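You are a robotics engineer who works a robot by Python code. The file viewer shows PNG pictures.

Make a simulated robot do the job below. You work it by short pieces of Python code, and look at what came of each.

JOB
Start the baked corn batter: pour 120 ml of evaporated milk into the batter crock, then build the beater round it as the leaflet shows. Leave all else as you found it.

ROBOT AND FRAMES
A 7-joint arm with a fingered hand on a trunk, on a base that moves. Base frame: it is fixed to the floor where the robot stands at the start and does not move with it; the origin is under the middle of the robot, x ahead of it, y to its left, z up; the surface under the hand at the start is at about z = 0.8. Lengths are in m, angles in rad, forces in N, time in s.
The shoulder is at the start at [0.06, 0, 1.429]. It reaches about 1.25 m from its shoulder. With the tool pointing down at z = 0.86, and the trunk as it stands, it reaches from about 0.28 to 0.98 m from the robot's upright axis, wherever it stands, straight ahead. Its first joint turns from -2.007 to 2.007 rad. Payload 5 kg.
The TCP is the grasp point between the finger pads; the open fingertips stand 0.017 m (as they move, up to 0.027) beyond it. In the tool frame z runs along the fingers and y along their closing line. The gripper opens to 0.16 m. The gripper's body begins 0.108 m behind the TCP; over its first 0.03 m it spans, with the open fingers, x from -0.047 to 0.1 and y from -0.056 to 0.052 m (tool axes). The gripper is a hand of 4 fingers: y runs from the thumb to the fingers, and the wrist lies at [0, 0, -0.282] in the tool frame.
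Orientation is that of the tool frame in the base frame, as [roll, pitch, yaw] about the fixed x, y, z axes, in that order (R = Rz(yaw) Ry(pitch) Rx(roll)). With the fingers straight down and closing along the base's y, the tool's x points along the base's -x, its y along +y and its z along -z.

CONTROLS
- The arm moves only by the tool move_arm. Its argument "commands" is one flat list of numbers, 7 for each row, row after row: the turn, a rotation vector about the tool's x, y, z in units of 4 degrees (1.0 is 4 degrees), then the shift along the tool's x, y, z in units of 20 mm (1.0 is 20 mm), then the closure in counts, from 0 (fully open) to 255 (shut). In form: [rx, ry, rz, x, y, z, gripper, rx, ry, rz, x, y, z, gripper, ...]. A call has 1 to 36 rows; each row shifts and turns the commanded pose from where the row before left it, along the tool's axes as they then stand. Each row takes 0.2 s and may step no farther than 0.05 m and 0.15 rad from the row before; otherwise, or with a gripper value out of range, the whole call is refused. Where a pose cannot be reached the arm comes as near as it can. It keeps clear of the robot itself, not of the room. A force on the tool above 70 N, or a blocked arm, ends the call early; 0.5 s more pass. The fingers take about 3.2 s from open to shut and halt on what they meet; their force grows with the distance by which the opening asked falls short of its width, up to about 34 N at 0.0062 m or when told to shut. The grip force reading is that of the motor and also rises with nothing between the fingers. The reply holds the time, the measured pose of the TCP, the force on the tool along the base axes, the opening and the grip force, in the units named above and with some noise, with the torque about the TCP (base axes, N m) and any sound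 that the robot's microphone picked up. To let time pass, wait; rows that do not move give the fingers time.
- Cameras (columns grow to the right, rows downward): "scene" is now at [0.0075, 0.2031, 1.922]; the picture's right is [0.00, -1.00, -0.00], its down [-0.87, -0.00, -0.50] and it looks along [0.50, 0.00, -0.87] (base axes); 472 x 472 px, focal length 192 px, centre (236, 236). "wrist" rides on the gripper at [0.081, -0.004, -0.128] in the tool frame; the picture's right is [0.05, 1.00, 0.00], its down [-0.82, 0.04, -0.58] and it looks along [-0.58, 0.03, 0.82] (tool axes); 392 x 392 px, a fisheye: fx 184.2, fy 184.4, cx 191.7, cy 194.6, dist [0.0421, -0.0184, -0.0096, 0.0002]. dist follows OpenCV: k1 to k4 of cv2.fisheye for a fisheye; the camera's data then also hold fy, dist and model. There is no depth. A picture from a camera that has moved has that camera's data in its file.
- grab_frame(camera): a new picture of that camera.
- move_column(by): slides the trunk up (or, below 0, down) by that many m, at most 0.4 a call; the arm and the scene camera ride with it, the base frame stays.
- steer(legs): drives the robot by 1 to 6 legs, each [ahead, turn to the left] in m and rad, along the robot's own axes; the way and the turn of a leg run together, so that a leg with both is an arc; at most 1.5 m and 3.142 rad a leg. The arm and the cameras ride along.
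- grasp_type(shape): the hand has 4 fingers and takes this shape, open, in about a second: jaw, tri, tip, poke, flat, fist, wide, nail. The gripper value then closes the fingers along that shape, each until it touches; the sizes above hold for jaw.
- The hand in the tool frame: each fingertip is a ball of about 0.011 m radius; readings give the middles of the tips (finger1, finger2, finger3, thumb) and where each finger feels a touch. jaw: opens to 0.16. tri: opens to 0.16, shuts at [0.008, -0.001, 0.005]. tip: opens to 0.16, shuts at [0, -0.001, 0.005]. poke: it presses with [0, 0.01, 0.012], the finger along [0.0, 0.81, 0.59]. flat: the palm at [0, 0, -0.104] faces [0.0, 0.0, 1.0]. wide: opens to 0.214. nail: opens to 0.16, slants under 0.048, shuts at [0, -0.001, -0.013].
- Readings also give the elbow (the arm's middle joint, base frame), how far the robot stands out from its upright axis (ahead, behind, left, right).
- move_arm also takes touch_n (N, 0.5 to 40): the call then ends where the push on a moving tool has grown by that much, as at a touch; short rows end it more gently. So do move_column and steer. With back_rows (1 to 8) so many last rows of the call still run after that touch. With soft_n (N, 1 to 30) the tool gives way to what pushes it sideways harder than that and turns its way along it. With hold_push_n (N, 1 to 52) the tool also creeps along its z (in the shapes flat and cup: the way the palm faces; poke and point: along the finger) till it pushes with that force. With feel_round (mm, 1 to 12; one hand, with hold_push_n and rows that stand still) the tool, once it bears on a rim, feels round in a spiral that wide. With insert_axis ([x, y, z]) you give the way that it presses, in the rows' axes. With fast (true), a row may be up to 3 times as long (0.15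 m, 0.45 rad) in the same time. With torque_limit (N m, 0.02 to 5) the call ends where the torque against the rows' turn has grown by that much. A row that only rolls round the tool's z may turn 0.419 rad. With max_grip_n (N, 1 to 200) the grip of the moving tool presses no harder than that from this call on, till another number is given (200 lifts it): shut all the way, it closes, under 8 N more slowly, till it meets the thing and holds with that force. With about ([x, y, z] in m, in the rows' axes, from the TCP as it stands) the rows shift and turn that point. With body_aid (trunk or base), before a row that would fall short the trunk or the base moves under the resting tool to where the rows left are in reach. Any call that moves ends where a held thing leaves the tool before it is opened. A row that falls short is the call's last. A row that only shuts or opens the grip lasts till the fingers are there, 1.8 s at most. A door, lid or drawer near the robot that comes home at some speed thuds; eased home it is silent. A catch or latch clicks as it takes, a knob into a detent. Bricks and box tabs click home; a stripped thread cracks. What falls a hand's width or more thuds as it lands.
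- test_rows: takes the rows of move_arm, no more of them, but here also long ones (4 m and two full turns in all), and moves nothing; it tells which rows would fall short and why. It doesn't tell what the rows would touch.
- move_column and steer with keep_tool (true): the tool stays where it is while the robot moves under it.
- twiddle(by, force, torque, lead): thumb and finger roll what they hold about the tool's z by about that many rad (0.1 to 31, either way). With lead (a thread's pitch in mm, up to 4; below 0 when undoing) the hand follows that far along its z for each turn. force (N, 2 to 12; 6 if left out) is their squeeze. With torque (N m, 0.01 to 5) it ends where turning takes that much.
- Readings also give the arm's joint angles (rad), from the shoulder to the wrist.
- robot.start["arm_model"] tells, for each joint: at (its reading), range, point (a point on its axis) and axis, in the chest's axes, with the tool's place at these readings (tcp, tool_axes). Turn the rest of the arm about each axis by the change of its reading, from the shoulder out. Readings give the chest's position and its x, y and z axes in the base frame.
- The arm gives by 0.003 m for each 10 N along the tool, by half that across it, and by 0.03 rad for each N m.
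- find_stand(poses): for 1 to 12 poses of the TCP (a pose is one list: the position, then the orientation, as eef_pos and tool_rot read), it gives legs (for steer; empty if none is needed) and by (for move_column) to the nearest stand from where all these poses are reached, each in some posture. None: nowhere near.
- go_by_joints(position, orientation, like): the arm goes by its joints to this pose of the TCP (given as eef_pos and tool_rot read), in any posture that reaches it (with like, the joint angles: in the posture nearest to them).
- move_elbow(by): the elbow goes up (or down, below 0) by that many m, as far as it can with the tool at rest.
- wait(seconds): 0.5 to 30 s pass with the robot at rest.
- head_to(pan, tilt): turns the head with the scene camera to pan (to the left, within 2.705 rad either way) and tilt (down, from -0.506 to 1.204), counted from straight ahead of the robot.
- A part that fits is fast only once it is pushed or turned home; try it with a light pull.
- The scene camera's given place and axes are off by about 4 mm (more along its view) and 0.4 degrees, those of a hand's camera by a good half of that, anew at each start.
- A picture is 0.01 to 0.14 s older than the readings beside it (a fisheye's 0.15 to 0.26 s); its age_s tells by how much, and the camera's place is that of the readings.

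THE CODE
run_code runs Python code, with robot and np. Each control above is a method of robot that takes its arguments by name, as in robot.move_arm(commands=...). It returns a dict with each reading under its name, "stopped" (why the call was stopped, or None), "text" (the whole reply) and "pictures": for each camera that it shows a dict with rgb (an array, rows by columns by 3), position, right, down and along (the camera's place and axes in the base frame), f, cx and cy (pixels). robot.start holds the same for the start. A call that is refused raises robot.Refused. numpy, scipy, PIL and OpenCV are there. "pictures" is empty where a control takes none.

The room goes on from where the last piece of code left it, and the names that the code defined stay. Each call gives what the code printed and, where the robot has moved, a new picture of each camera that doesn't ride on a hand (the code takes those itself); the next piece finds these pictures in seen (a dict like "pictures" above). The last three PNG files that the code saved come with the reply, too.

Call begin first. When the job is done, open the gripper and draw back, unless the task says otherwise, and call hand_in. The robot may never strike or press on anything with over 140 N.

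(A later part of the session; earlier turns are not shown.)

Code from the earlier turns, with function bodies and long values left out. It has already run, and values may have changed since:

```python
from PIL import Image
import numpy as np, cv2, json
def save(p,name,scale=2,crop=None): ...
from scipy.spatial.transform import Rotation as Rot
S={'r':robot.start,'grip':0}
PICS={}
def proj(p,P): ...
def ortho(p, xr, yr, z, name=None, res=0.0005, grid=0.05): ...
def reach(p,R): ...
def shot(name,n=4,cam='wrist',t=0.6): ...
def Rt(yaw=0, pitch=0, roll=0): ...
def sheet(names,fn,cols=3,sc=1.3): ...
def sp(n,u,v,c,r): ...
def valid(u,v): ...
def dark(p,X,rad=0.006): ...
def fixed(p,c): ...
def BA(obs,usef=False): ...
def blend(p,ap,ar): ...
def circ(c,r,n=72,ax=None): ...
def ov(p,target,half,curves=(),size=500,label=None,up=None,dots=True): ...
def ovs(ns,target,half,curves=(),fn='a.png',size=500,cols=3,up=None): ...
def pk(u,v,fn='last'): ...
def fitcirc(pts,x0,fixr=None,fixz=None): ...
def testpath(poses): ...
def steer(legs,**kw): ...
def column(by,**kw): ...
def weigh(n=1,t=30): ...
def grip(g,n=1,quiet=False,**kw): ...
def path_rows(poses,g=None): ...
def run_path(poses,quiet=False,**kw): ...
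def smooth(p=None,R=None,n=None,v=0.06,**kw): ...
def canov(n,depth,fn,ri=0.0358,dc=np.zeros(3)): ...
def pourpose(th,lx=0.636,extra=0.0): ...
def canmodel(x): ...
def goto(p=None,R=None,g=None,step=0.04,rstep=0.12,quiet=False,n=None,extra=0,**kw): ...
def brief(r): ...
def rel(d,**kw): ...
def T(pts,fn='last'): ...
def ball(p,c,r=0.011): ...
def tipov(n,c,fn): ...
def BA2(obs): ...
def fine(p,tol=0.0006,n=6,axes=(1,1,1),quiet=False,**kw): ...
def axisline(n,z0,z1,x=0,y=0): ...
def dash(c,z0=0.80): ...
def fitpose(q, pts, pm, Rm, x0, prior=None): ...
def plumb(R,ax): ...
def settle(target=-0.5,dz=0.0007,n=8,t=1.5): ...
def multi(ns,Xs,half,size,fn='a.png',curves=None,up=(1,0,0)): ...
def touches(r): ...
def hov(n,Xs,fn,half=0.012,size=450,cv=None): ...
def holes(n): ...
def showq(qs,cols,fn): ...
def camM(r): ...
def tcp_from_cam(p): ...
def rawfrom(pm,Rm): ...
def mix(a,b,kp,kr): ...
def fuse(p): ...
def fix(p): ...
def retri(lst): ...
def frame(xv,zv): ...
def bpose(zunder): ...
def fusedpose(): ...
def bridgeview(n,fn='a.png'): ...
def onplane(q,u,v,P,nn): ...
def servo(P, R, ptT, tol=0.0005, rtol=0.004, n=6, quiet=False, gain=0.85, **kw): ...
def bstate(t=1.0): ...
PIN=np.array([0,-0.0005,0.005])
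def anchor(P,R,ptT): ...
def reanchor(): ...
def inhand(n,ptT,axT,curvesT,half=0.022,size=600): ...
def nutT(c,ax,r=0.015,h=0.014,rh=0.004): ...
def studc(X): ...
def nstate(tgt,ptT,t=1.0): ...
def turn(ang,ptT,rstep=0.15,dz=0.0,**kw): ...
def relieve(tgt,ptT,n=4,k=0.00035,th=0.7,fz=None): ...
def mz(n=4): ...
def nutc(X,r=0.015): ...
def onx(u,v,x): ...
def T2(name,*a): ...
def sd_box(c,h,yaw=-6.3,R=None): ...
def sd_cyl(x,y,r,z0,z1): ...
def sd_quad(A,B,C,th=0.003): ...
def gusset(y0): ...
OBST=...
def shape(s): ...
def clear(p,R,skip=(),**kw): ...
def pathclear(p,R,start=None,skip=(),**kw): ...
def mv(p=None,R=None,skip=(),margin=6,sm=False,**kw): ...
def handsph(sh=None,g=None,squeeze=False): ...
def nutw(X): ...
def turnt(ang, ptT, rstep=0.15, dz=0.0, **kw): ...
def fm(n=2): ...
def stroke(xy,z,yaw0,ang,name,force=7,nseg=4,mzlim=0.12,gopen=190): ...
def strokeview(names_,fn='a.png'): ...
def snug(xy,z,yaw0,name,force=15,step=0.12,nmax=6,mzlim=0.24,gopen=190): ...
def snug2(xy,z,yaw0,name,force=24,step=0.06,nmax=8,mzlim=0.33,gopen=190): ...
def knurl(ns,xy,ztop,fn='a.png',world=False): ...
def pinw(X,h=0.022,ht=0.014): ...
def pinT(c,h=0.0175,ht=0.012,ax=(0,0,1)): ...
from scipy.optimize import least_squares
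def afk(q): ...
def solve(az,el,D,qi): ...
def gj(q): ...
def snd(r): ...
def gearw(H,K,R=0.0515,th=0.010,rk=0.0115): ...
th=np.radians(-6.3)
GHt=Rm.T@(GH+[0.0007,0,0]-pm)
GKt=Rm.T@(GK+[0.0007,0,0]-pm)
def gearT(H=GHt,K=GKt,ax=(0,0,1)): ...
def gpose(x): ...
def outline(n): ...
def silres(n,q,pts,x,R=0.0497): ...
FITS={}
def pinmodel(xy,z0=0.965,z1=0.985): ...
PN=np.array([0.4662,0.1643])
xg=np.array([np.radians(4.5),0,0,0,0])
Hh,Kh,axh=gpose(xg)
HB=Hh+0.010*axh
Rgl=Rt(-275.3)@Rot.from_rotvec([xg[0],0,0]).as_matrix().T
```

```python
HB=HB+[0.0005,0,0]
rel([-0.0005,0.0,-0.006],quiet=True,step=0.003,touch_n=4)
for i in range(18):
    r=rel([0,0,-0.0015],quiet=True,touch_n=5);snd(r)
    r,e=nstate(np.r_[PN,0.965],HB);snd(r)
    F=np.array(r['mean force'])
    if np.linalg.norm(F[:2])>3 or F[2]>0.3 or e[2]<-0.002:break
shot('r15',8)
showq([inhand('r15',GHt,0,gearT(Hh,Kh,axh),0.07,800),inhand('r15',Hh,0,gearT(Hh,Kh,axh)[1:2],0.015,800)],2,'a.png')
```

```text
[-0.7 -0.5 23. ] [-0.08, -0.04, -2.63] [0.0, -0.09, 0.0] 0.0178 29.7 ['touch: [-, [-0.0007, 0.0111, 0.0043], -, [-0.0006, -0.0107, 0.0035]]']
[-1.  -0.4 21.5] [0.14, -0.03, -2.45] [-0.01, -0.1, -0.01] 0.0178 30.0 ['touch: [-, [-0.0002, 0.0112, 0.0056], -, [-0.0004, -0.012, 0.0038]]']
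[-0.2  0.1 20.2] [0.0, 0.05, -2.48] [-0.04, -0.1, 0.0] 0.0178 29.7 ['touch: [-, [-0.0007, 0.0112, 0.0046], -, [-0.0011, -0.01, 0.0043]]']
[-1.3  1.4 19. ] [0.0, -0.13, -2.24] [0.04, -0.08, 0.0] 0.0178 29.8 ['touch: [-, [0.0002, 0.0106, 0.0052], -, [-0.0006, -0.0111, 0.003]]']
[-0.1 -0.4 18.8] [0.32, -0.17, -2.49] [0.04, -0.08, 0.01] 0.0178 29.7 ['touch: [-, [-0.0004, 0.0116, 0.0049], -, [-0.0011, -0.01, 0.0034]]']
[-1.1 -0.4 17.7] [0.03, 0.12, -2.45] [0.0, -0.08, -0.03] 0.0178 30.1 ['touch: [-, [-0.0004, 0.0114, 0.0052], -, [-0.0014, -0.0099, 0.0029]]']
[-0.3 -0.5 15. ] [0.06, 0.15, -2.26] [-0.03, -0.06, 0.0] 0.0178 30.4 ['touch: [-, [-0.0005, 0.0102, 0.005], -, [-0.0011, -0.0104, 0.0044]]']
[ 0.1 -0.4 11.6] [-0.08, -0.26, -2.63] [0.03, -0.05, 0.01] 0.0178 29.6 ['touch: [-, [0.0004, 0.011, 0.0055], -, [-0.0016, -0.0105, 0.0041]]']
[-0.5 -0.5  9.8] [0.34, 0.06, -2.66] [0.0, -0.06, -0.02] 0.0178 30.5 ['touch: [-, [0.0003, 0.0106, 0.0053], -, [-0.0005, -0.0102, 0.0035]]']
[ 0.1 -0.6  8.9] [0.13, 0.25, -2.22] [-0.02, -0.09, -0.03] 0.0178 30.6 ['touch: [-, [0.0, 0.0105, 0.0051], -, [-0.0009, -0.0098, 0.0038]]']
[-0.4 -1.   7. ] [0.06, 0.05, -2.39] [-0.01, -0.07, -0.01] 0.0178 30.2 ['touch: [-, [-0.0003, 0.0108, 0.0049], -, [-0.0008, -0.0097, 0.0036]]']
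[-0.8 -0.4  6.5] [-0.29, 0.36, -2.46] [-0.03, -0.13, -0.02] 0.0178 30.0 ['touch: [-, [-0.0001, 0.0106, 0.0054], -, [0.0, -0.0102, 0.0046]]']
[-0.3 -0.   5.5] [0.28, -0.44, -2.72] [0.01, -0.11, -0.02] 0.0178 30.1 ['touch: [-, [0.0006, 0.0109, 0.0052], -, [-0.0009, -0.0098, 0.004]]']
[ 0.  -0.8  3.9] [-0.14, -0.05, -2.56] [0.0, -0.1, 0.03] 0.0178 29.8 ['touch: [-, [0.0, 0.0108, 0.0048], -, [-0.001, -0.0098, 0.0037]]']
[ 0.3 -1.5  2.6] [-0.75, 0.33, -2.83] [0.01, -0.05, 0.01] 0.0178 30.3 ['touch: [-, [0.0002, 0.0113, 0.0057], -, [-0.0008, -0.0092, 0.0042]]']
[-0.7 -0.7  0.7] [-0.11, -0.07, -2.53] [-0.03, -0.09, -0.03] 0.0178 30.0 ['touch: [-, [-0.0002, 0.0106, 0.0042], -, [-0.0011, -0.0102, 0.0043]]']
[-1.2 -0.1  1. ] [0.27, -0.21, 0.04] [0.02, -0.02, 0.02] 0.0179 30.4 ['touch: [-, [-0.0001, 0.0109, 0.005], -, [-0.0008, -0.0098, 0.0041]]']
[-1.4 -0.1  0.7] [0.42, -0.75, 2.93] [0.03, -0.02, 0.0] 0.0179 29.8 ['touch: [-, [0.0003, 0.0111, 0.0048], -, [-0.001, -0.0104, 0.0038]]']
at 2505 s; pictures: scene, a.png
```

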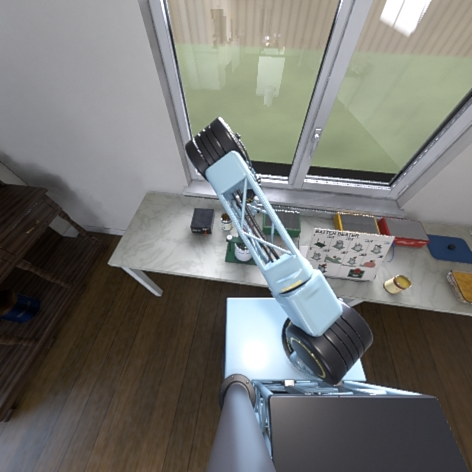

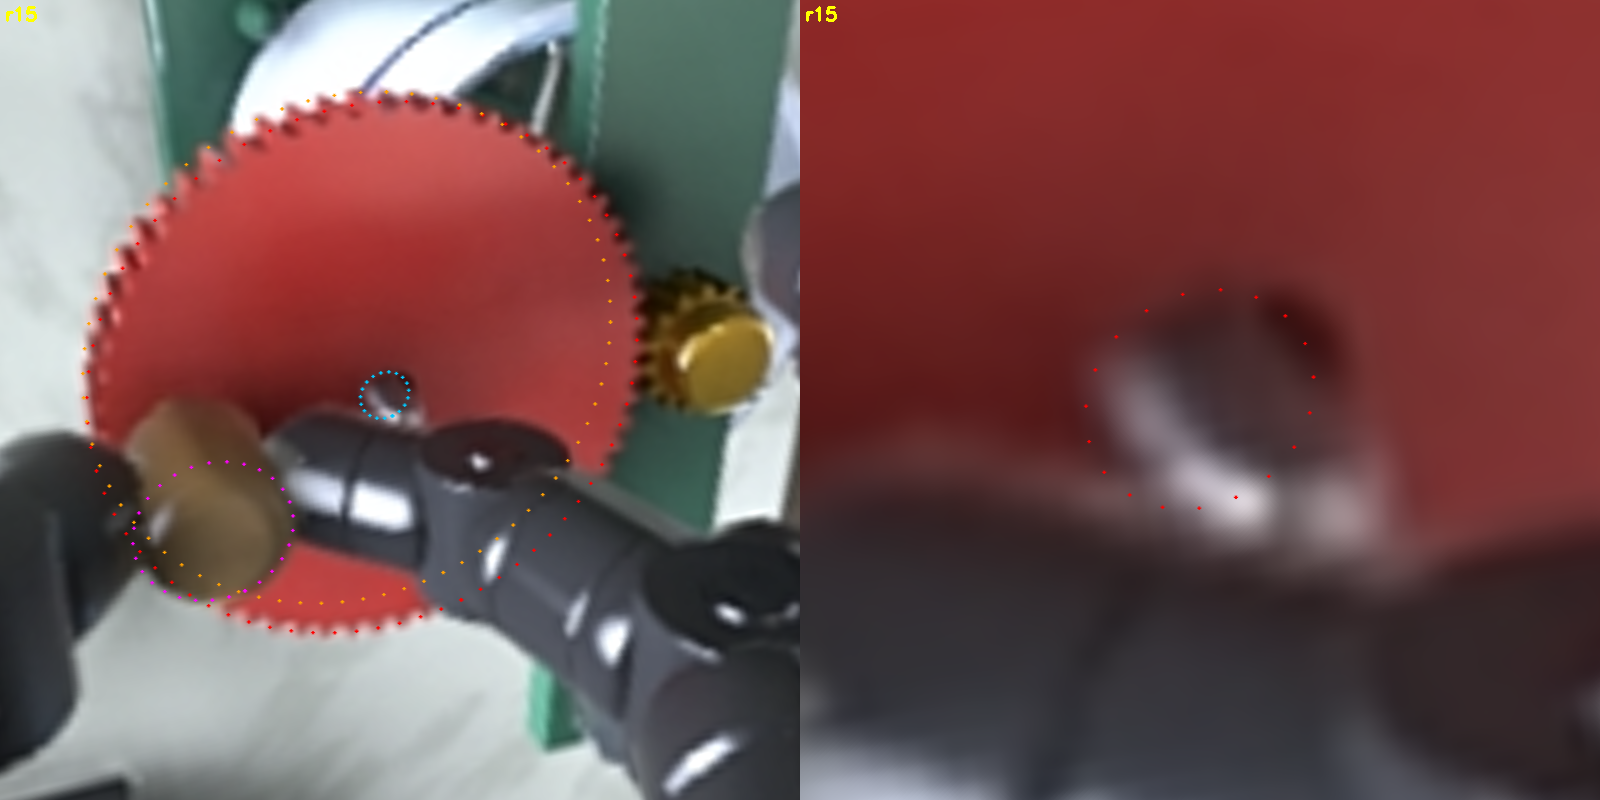

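```python
r=rel([0,0,0.0012],quiet=True);snd(r)
r=grip(222,2,quiet=True,max_grip_n=10);snd(r);r=grip(208,2);snd(r)
F,M=fm();print(F,M,touches(S['r']))
r=rel([0,0,0.04],quiet=True,step=0.006,touch_n=4);snd(r)
OBST['gear']=sd_cyl(PN[0],PN[1],0.051,0.964,0.976)
KN=PN+0.036*np.array([np.cos(np.radians(-5.3)),np.sin(np.radians(-5.3))])
OBST['knob']=sd_cyl(KN[0],KN[1],0.012,0.975,1.014)
grip(120,4,quiet=True)
mv([0.45,0.175,1.06],Rt(-275));shot('r16',8)
mv([0.44,0.165,1.06],Rt(-185),rstep=0.14);shot('r17',8)
mv([0.44,0.13,1.06],Rt(-95),rstep=0.14);shot('r18',8)
H=np.r_[PN,0.975]
ovs(['r16','r17','r18'],[0.45,0.166,0.975],0.075,[circ(H,0.0505,72),circ(H,0.0045,20),circ(H-[0,0,0.01],0.0505,72)],'a.png',640,3,up=(1,0,0))
```

```text
time:2506.9 | eef_pos:[0.5002, 0.1595, 1.0052] | tool_rot:[3.064, -0.001, -1.664] | wrist_force:[0.4, -0.5, 0.1] | mean force:[0.26, -0.03, 0.32] | moment:[0.03, 0.02, 0.02] | gripper_width:0.0302 | gripper_force:0.0
   tips [[0.0298, 0.1219, -0.0122], [0.0006, 0.0252, 0.0056], [-0.03, 0.1227, -0.0121], [-0.0004, -0.027, 0.0046]]
[ 0.105  0.1   -0.01 ] [ 0.    -0.015 -0.015] []
at 2520 s; pictures: scene, a.png
```

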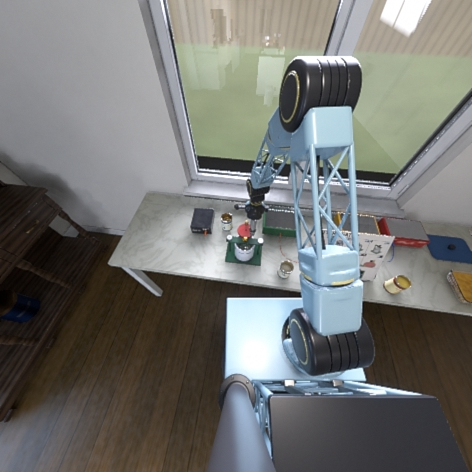

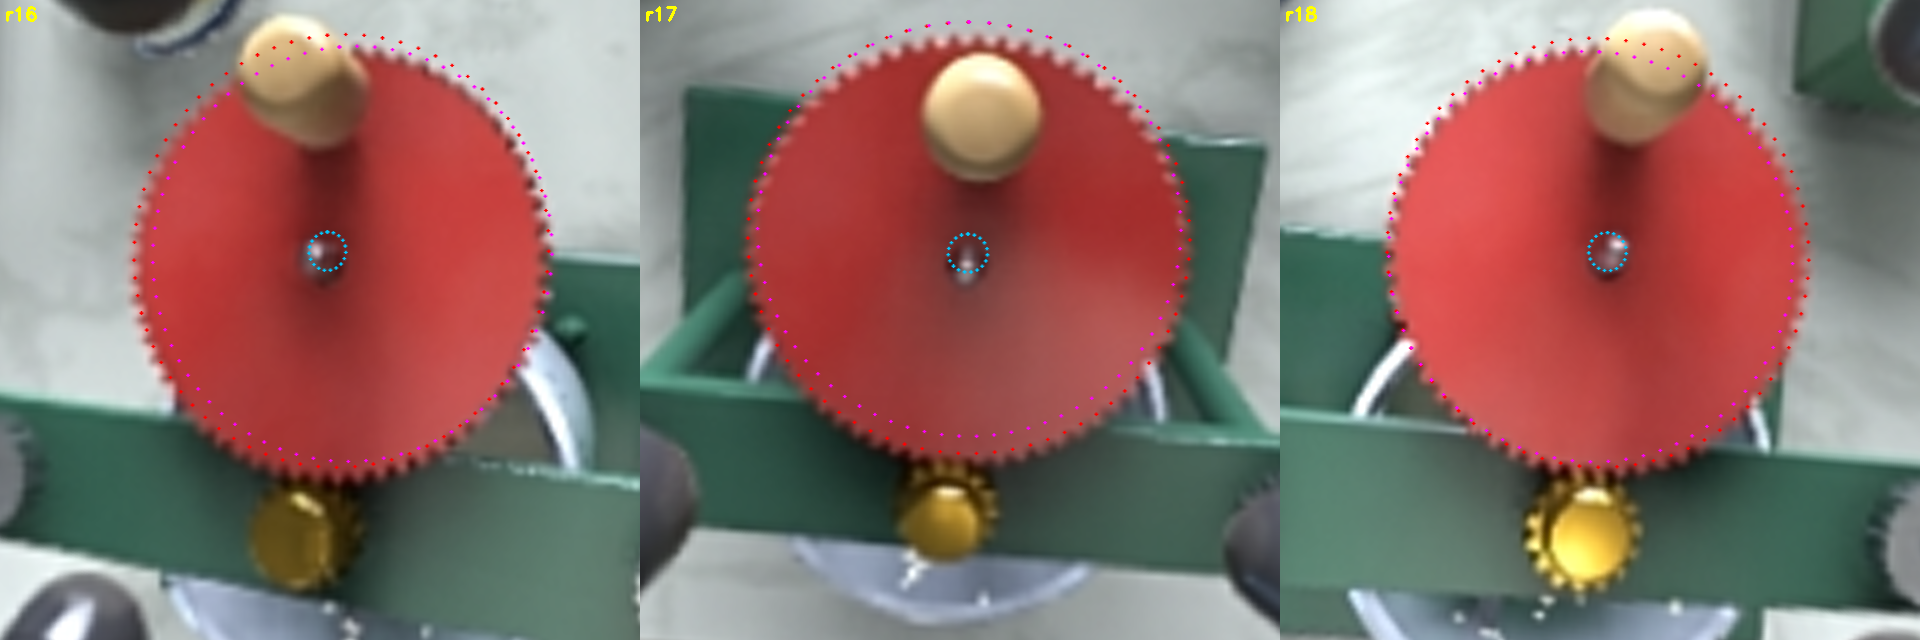

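```python
CP=np.array([0.753,0.065])
OBST['splash']=sd_box([0.722+0.012,-0.35,0.825],[0.012,2.0,0.026])
grip(150,3,quiet=True)
mv([0.60,0.10,1.08],Rt(-60),sm=True)
mv([0.70,0.10,0.95],Rt(-5),sm=True);shot('c2',8)
mv([0.69,0.12,0.93],Rt(-5,25),sm=True);shot('c3',8)
mv([0.66,0.10,0.96],Rt(-60),sm=True);shot('c4',8)
mv([0.67,0.10,0.96],Rt(-140),sm=True);mv([0.68,0.10,0.95],Rt(-185),sm=True);shot('c5',8)
sheet(['c2','c3','c4','c5'],'b.png',2,1.7)
ovs(['c2','c3','c4','c5'],np.r_[CP,0.81],0.06,[],'a.png',600,2,up=(0,0,1))
```

```text
at 2546 s; pictures: scene, b.png, a.png
```

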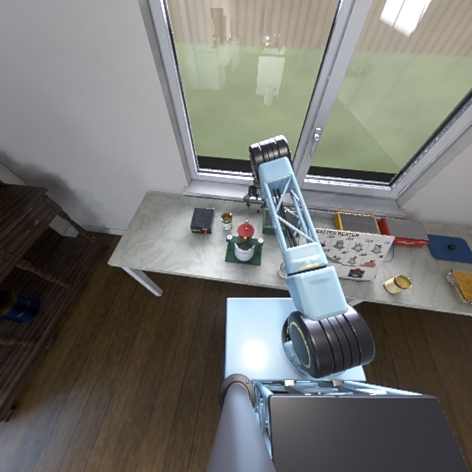

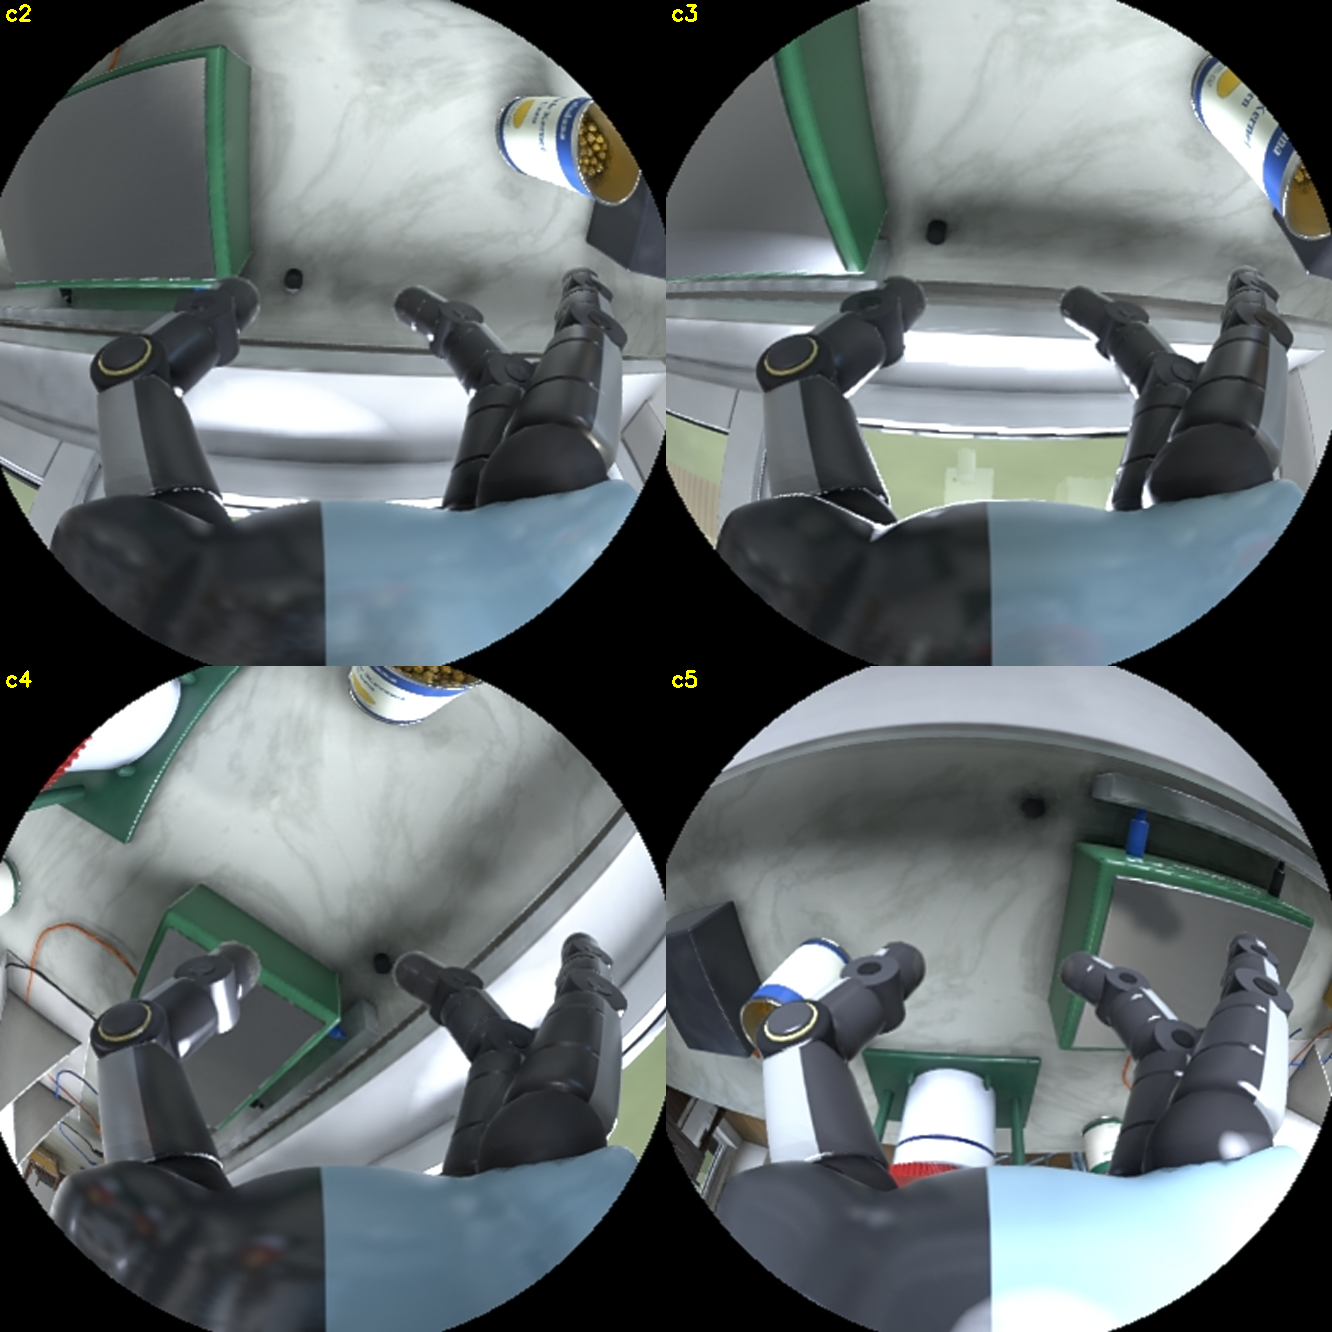

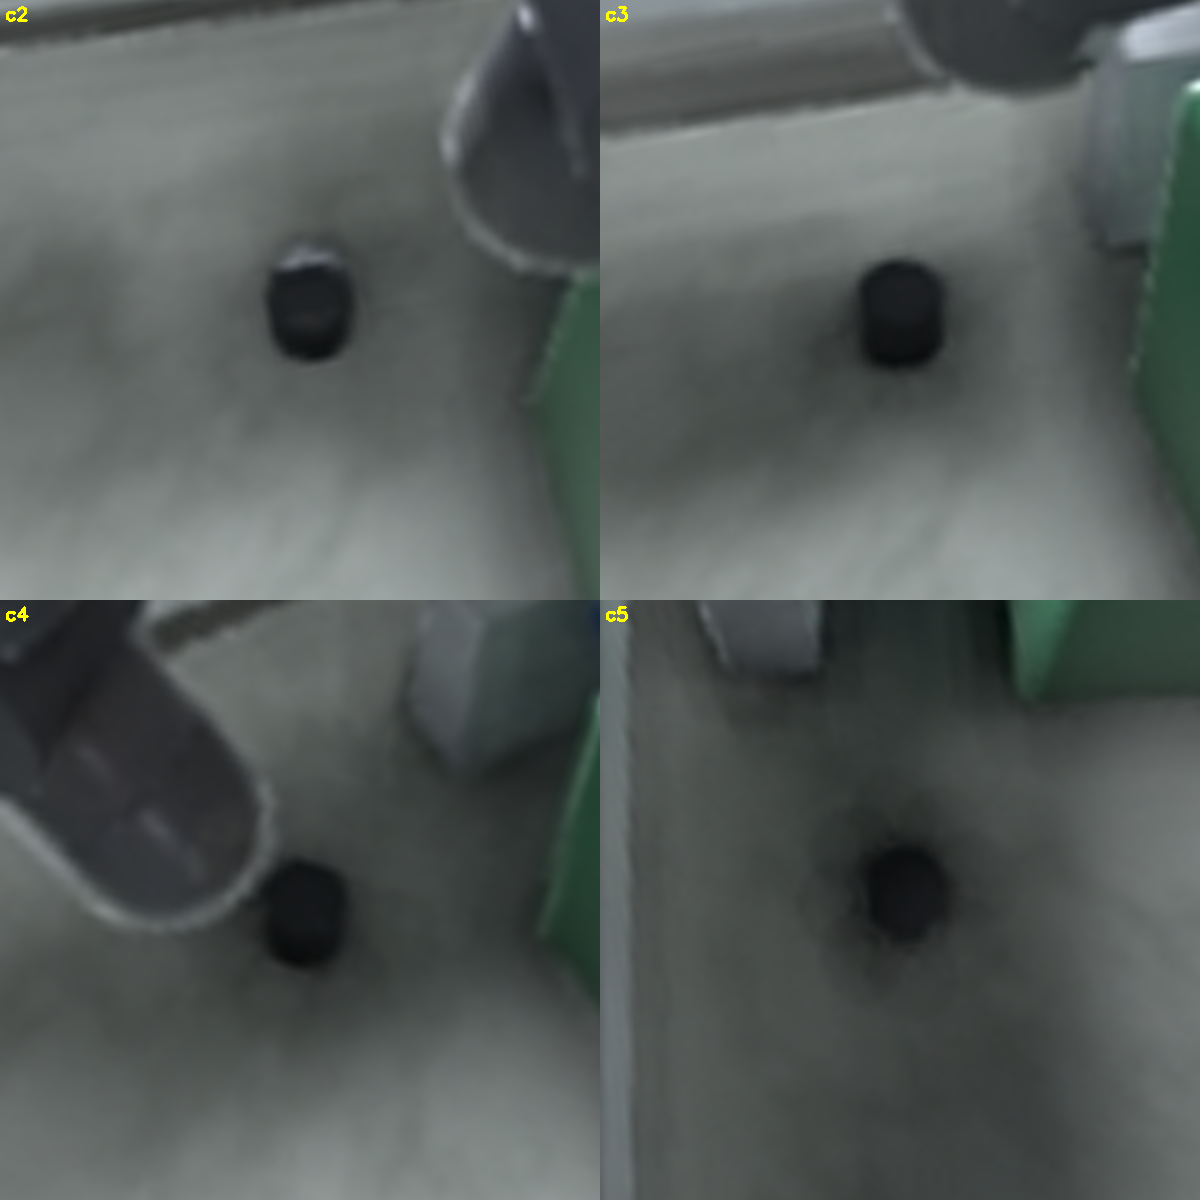

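```python
CPm=T([(311,305),(902,313),(304,913),(907,893)],'a.png')
TB=T([(1115,248),(462,772)],'a.png')
GB=T([(530,403),(1135,365),(545,932),(1030,698)],'a.png')
ims=[ortho(PICS[n],(0.66,0.92),(-0.04,0.22),0.80,None,0.0004) for n in ['c2','c3','c4','c5']]
Image.fromarray(np.vstack([np.hstack(ims[:2]),np.hstack(ims[2:])])).save('a.png')
print([PICS[n]['position'].round(3) for n in ['c2','c3','c4','c5']])
```

```text
[0.7519 0.064  0.8072] [7.  4.3 5.3 3.9]
[0.764  0.0119 0.7978] [2.2 2.2]
[0.7203 0.0285 0.8096] [ 3.4  9.9 12.5  4.9]
[array([0.625, 0.1  , 1.077]), array([0.57 , 0.127, 1.011]), array([0.62 , 0.165, 1.085]), array([0.757, 0.096, 1.078])]
at 2546 s; pictures: a.png
```

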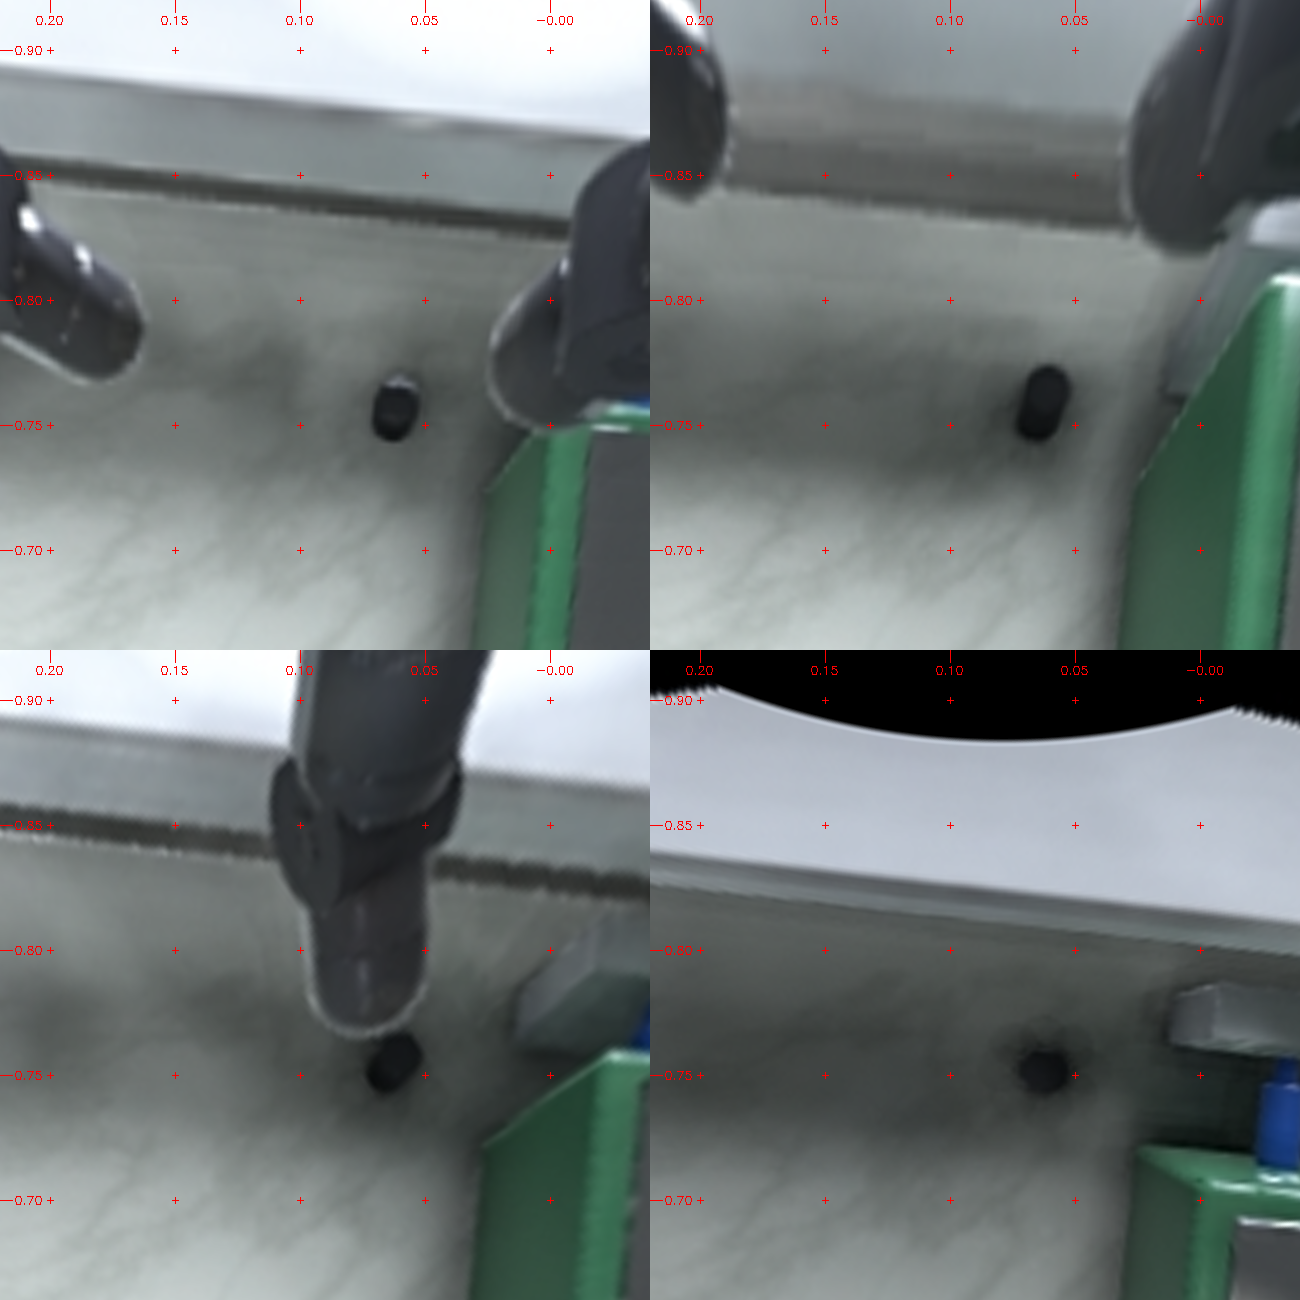

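```python
u=np.array([np.cos(th),np.sin(th),0]);v=np.array([-np.sin(th),np.cos(th),0])
OBST['sill']=sd_box(np.array([0.800,0.064,0.864])+u*0.06,[0.06,2.0,0.016])
OBST['splash']=sd_box(np.array([0.762,0.012,0.825])+u*0.012-v*0.6,[0.012,0.6,0.026])
OBST['green']=sd_box(np.array([0.722,0.027,0.839])-u*0.086-v*0.123,[0.086,0.123,0.040])
CP=CPm[:2].copy()
az=np.radians(105);d2=np.array([np.cos(az),np.sin(az)]);Rc=Rt(15)
TH=np.array([0,-0.073,0.004])
for s_ in (-0.028,0.0,0.016):
    p_=np.r_[CP+d2*(s_+0.073),0.820]
    print(s_,p_.round(3),clear(p_,Rc,sh='tip',g=64)[:4])
print(clear(np.r_[CP+d2*0.035,0.819],Rc,sh='tip',g=200,squeeze=True)[:4])
mv([0.66,0.10,1.0],Rt(-140),sm=True);mv([0.66,0.11,1.0],Rt(-60),sm=True);mv([0.68,0.11,0.98],Rc,sm=True)
print(reach(np.r_[CP+d2*0.045,0.818],Rc),S['r']['joint angles'],S['r']['chest position'])
```

```text
-0.028 [0.74  0.108 0.82 ] [(8, 'splash', 'thumb'), (19, 'green', 'thumb'), (19, 'sill', 'thumb'), (53, 'corn', 'idle')]
0.0 [0.733 0.135 0.82 ] [(29, 'sill', 'thumb'), (30, 'corn', 'idle'), (30, 'green', 'thumb'), (36, 'splash', 'thumb')]
0.016 [0.729 0.15  0.82 ] [(18, 'corn', 'idle'), (35, 'sill', 'thumb'), (42, 'green', 'thumb'), (52, 'splash', 'thumb')]
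[(13, 'splash', 'thumb'), (16, 'sill', 'thumb'), (19, 'green', 'thumb'), (62, 'corn', 'idle')]
(True, 'every row is in reach\nfingertips at the last pose, as now bent (base frame): [[0.681, 0.218, 0.833], [0.731, 0.148, 0.812], [0.739, 0.234, 0.833], [0.754, 0.061, 0.814]]') [0.155, 1.255, 0.482, 1.206, -0.642, 0.831, -1.333] [-0.1934, 0.0017, 1.4288]
at 2560 s; pictures: scene
```

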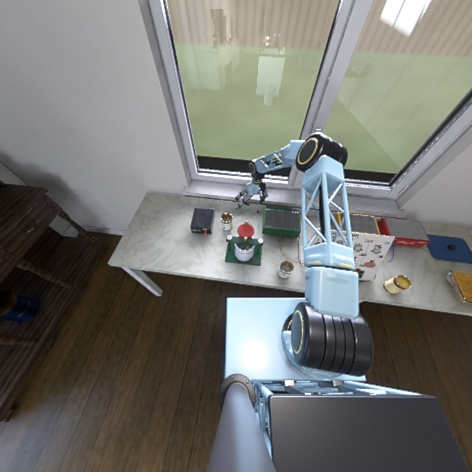

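```python
r=grip(64,6);TH=np.array(r['fingertips'][3]);print(TH)
pS=np.r_[CP-d2*0.027,0]
mv(np.r_[pS[:2],0.93]-Rc@TH,Rc,sm=True)
mv(np.r_[pS[:2],0.855]-Rc@TH,Rc,step=0.015,touch_n=4,margin=4)
servo(np.r_[pS[:2],0.84],Rc,TH,tol=0.0008,rtol=0.007,n=3,gain=0.7,touch_n=4)
shot('c6',8)
def capw(xy,z0=0.8,h=0.015,r=0.009): return [circ(np.r_[xy,z0],r,30),circ(np.r_[xy,z0+h],r-0.001,30)]
ovs(['c6'],np.r_[CP,0.81],0.06,capw(CP)+[circ(np.r_[pS[:2],0.814],0.013,30)],'a.png',800,1,up=(0,0,1))
save(PICS['c6'],'b.png',2)
```

```text
time:2563.0 | eef_pos:[0.6821, 0.1093, 0.9793] | tool_rot:[-3.141, -0.002, -2.88] | wrist_force:[-0.9, -0.3, 0.2] | mean force:[0.04, -0.02, -0.01] | moment:[-0.03, -0.04, 0.07] | gripper_width:0.1186 | gripper_force:0.0
   tips [[0.03, 0.1242, -0.0146], [-0.0007, 0.0701, 0.0074], [-0.0298, 0.1249, -0.0149], [0.0003, -0.0723, 0.0051]]
[ 0.0003 -0.0723  0.0051]
  servo [ 1.2 -2.9 15.5] [-1.6  1.8  0.2]
  servo [-0.1 -0.5  4.7] [-1.9  2.6 -0.7]
  servo [0.8 0.  1.1] [-1.2  1.9  0.1]
  servo [-0.2 -0.3  0.2] [-1.4  1.9 -0.2]
at 2573 s; pictures: scene, a.png, b.png
```

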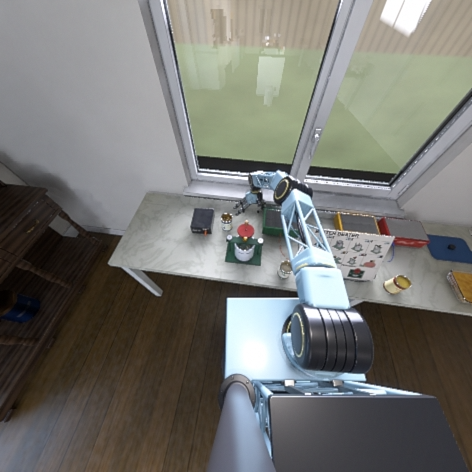

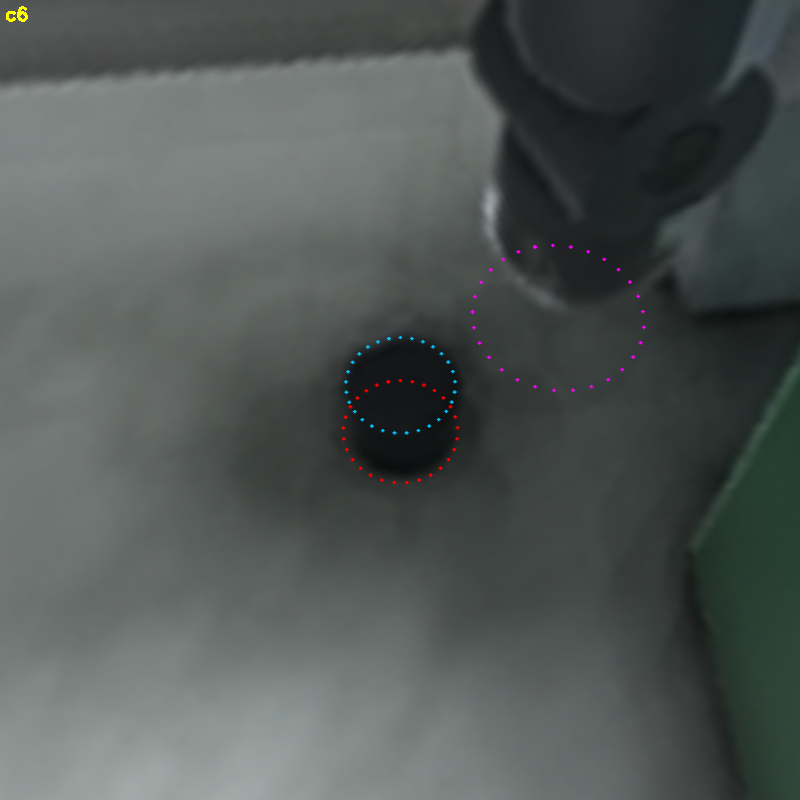

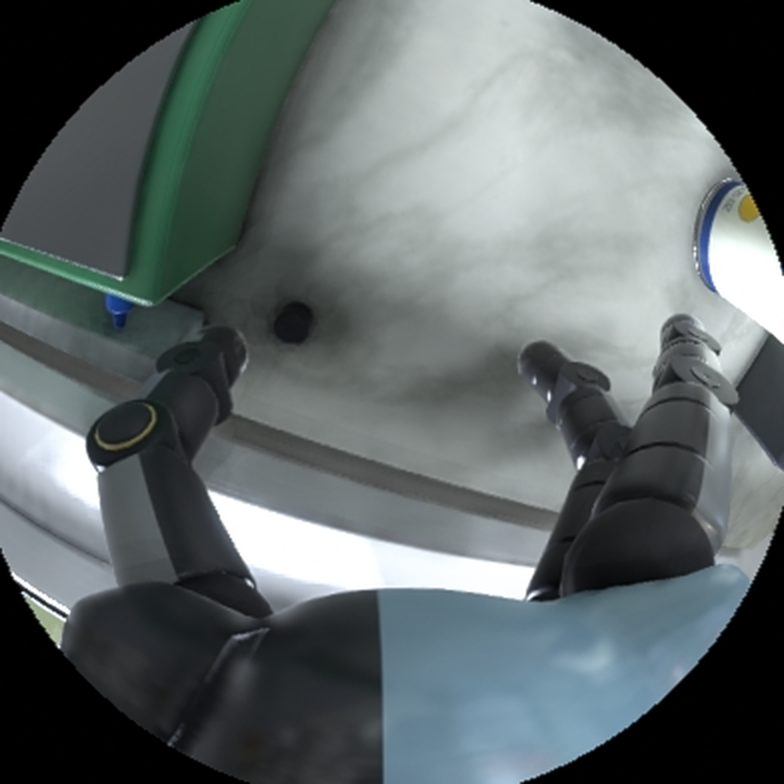

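```python
rel([0.0006,0,-0.021],quiet=True,step=0.004,touch_n=4)
for i in range(8):
    F,M=fm();pm,Rm=fusedpose();print((pm+Rm@TH).round(4),F.round(1),touches(S['r']))
    if F[2]>1.0 or touches(S['r']) or (pm+Rm@TH)[2]<0.8125:break
    rel([0,0,-0.0012],quiet=True)
rel([0,0,0.0012],quiet=True)
F,M=fm();pm,Rm=fusedpose();print((pm+Rm@TH).round(4),F.round(1),touches(S['r']))
shot('c7',6)
rel(np.r_[d2*0.014,0],quiet=True,step=0.002,touch_n=4)
F,M=fm();pm,Rm=fusedpose();print((pm+Rm@TH).round(4),F.round(1),touches(S['r']))
shot('c8',6)
qs=[ov(PICS['c7'],np.r_[CP,0.81],0.045,capw(CP),600,'c7',(0,0,1)),ov(PICS['c8'],np.r_[CP,0.81],0.045,capw(CP+d2*0.009),600,'c8',(0,0,1))]
for q in qs:q['im']=np.clip(q['im']*1.6,0,255).astype(np.uint8)
showq(qs,2,'a.png')
```

```text
[0.7621 0.0398 0.8199] [ 0.1 -0.2 -0.1] []
[0.7609 0.0382 0.818 ] [-0.  -0.1 -0. ] []
[0.7606 0.0389 0.8164] [0.4 0.2 0.1] []
[0.7606 0.039  0.8161] [ 0.4 -0.1 -0.1] []
[0.7594 0.0387 0.8145] [ 0.2 -0.   0.2] []
[0.7601 0.0383 0.8132] [-0.2  0.1  0. ] []
[0.7602 0.0383 0.8121] [ 0.6 -0.3  1.6] ['touch: [-, [-0.0008, 0.0748, 0.0179], -, -]']
[0.7595 0.0395 0.8131] [ 0.2  0.2 -0.3] []
[0.7567 0.052  0.8134] [-0.1 -0.3  0.2] []
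at 2595 s; pictures: scene, a.png
```

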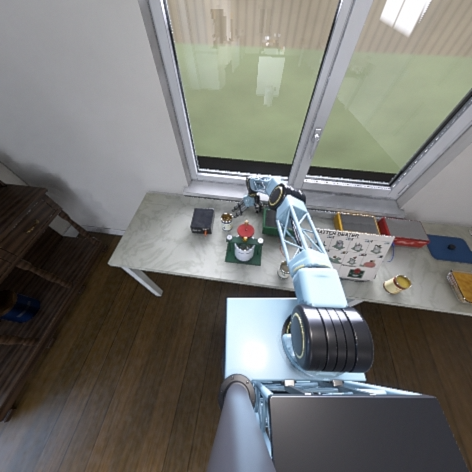

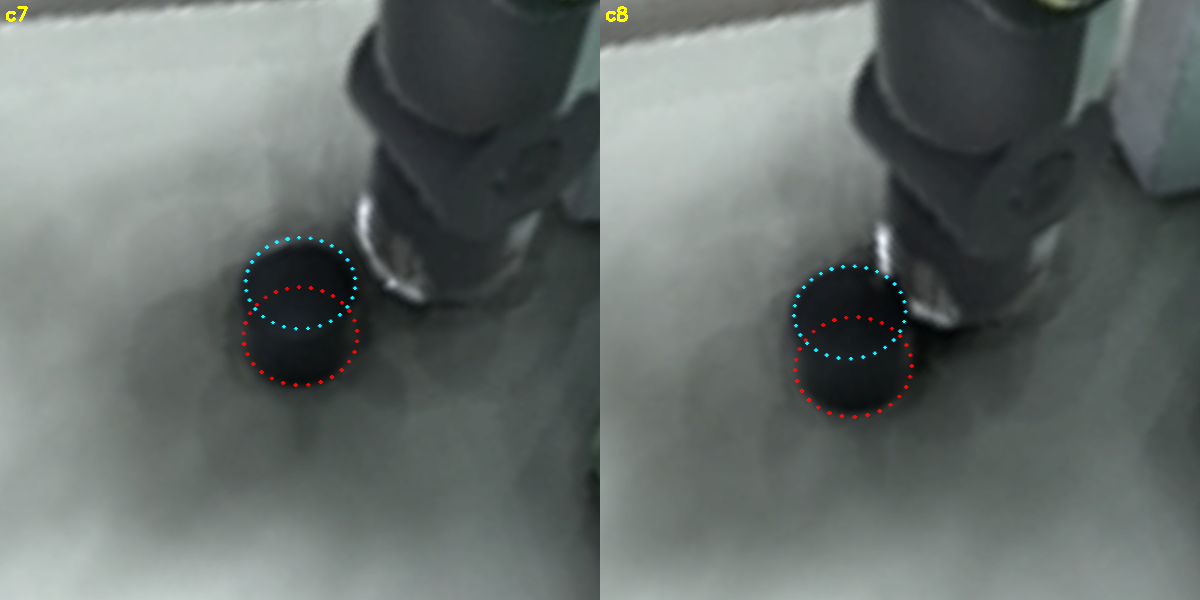

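```python
qs=[]
for k,n in enumerate(['c9','c10']):
    rel(np.r_[d2*0.012,0],quiet=True,step=0.002,touch_n=4)
    F,M=fm();pm,Rm=fusedpose();print((pm+Rm@TH).round(4),F.round(1),touches(S['r']))
    shot(n,6);xy=CP+d2*(0.009+0.012*(k+1))
    qs.append(ov(PICS[n],np.r_[xy,0.81],0.04,capw(xy,h=0.014),600,n,(0,0,1)))
for q in qs:q['im']=np.clip(q['im']*1.6,0,255).astype(np.uint8)
showq(qs,2,'a.png')
```

```text
[0.7531 0.0631 0.8134] [ 0.  -0.1  0.4] []
[0.7507 0.0765 0.8138] [ 0.3 -0.1 -0.1] []
at 2603 s; pictures: scene, a.png
```

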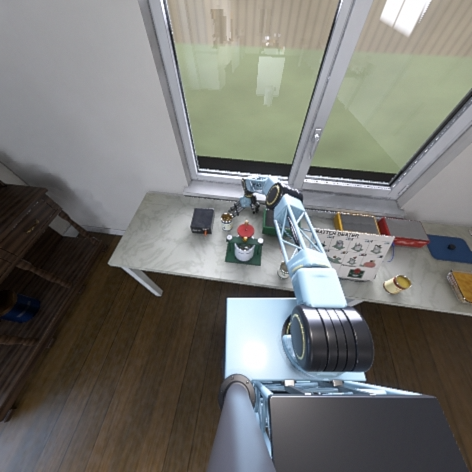

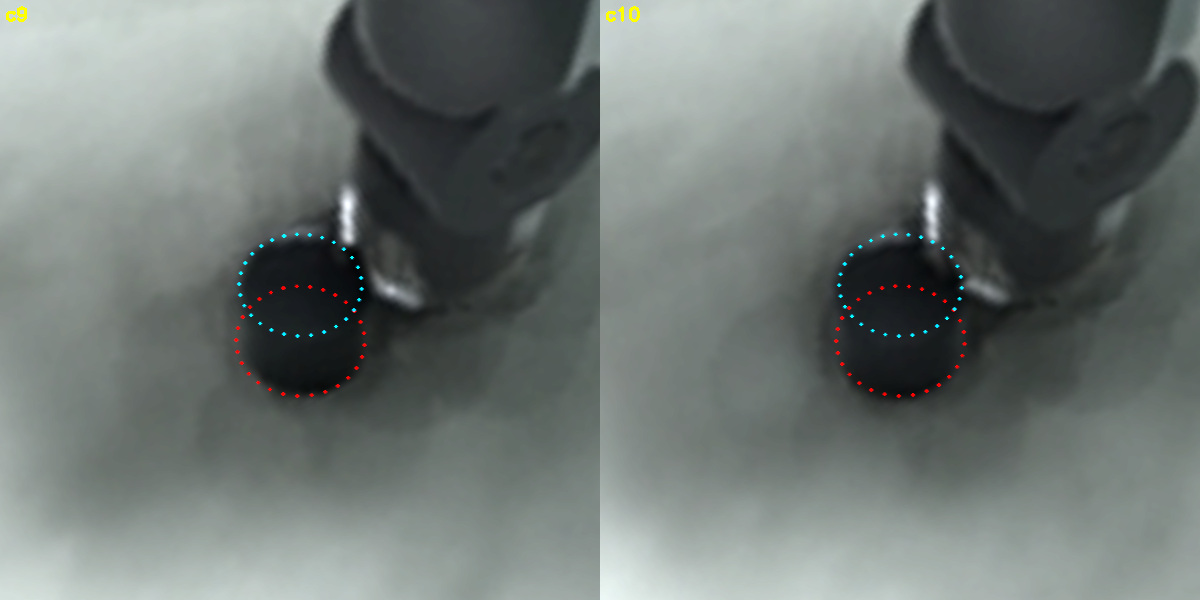

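```python
CP2=CP+d2*0.033+[0.0002,0]
rel(np.r_[-d2*0.005,0.001],quiet=True,step=0.003)
rel([0,0,0.035],quiet=True,step=0.01,touch_n=4)
mv(np.r_[CP2+d2*0.02,0.87],Rc,margin=3)
grip(200,7,quiet=True)
mv(np.r_[CP2,0.86]-Rc@PIN*[1,1,0],Rc,step=0.01)
print(clear(np.r_[CP2,0.818],Rc,squeeze=True)[:3])
goto(np.r_[CP2,0.832]-Rc@PIN,Rc,step=0.008,quiet=True,touch_n=4)
servo(np.r_[CP2,0.828],Rc,PIN,tol=0.0007,rtol=0.007,n=3,gain=0.7,touch_n=4)
shot('c11',8)
q=ov(PICS['c11'],np.r_[CP2,0.812],0.035,capw(CP2,h=0.014),700,'c11',(0,0,1));q['im']=np.clip(q['im']*1.6,0,255).astype(np.uint8);showq([q],1,'a.png')
```

```text
[(11, 'splash', 'thumb'), (15, 'sill', 'thumb'), (19, 'green', 'thumb')]
  servo [ 1.5 -1.6  4.4] [-1.8  1.8 -0.5]
  servo [ 1.5 -0.3  1. ] [-3.2  2.1  0.2]
  servo [-0.4  0.1  0.7] [-2.3  2.1  0.2]
  servo [-0.1  0.3 -0.6] [-2.7  2.1 -0.1]
at 2617 s; pictures: scene, a.png
```

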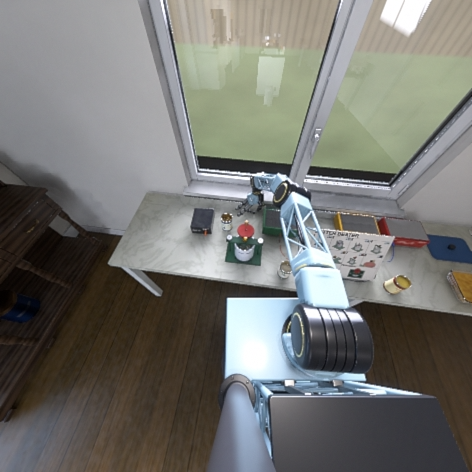

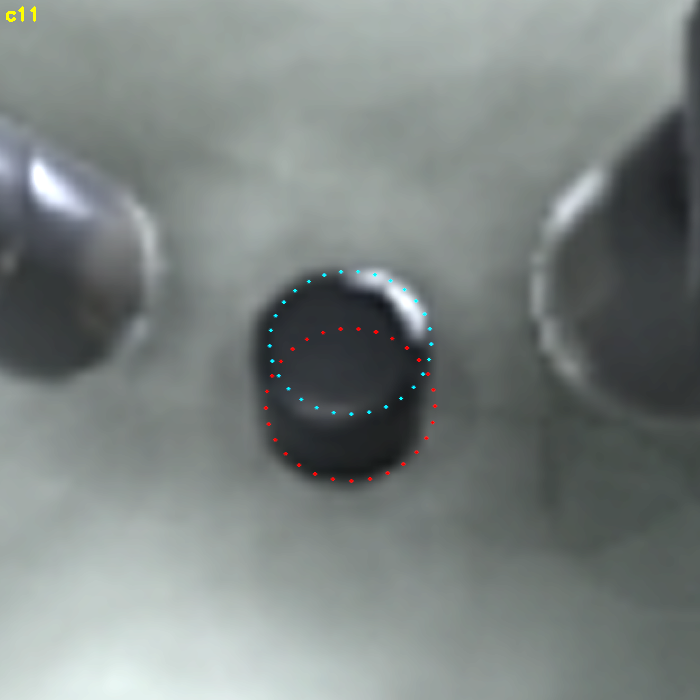

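```python
rel(np.r_[d2*0.0007,-0.011],quiet=True,step=0.003,touch_n=4)
for i in range(8):
    F,M=fm();pm,Rm=fusedpose();print(pm.round(4),F.round(1),touches(S['r']))
    if F[2]>1.0 or touches(S['r']) or pm[2]<0.8155:break
    rel([0,0,-0.001],quiet=True)
shot('c12',8)
def capT(b,h=0.0145,r=0.009,ax=(0,0,1)):
    ax=np.array(ax,float);b=np.array(b,float);return [circ(b,r,30,ax),circ(b-ax*h,r-0.0007,30,ax)]
CB=np.array([0,-0.0005,0.0183])
def capview(ns,b=None,half=0.022,size=600,gain=1.6):
    qs=[inhand(n,CB-[0,0,0.007],0,capT(CB if b is None else b),half,size) for n in ns]
    for q in qs:q['im']=np.clip(q['im']*gain,0,255).astype(np.uint8)
    showq(qs,len(ns),'a.png')
capview(['c12'],size=700)
```

```text
[0.7432 0.0968 0.8208] [-0.   0.2 -0. ] []
[0.7433 0.0974 0.8203] [ 0.2 -0.1 -0.2] []
[0.7434 0.0985 0.8198] [ 0.2 -0.3  0.2] []
[0.7442 0.0974 0.8195] [-0.1  0.   0.4] []
[0.7443 0.0973 0.819 ] [ 0.2 -0.2  2.7] ['touch: [-, [-0.0008, 0.0259, 0.0177], -, [-0.0028, -0.0329, 0.0196]]']
at 2628 s; pictures: scene, a.png
```

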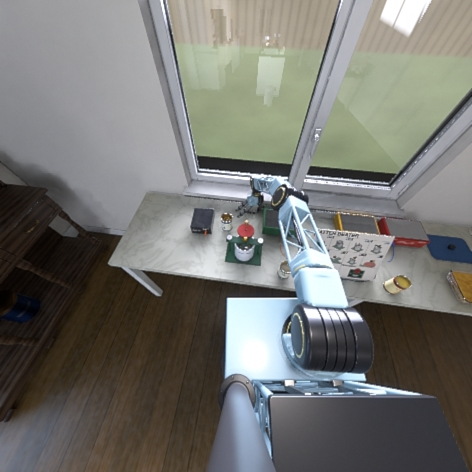

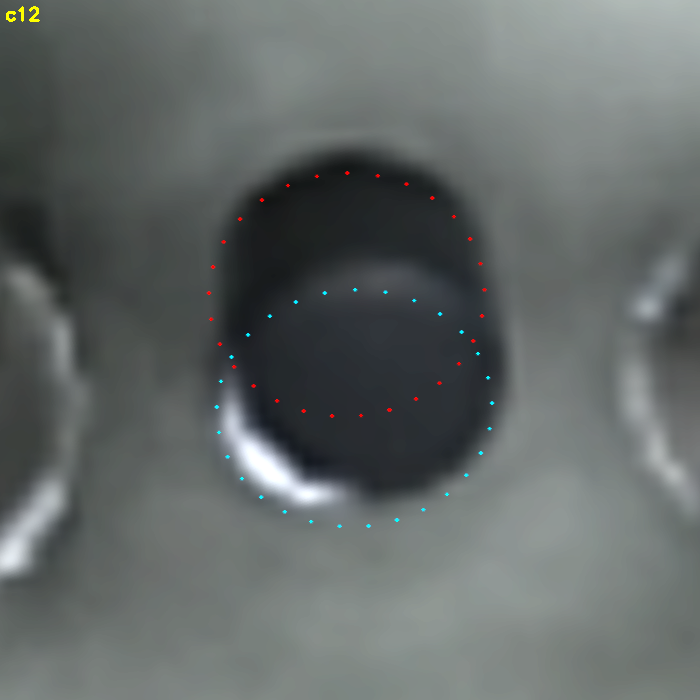

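```python
rel([0,0,0.003],quiet=True);rel(Rc[:,0]*0.0019,quiet=True);rel([0,0,-0.0025],quiet=True)
F,M=fm();pm,Rm=fusedpose();print(pm.round(4),F.round(1),touches(S['r']))
shot('c13',8);capview(['c12','c13'])
```

```text
[0.7406 0.097  0.8188] [ 0.  -0.1  0.7] ['touch: [-, -, -, [-0.0029, -0.0342, 0.0188]]']
at 2632 s; pictures: scene, a.png
```

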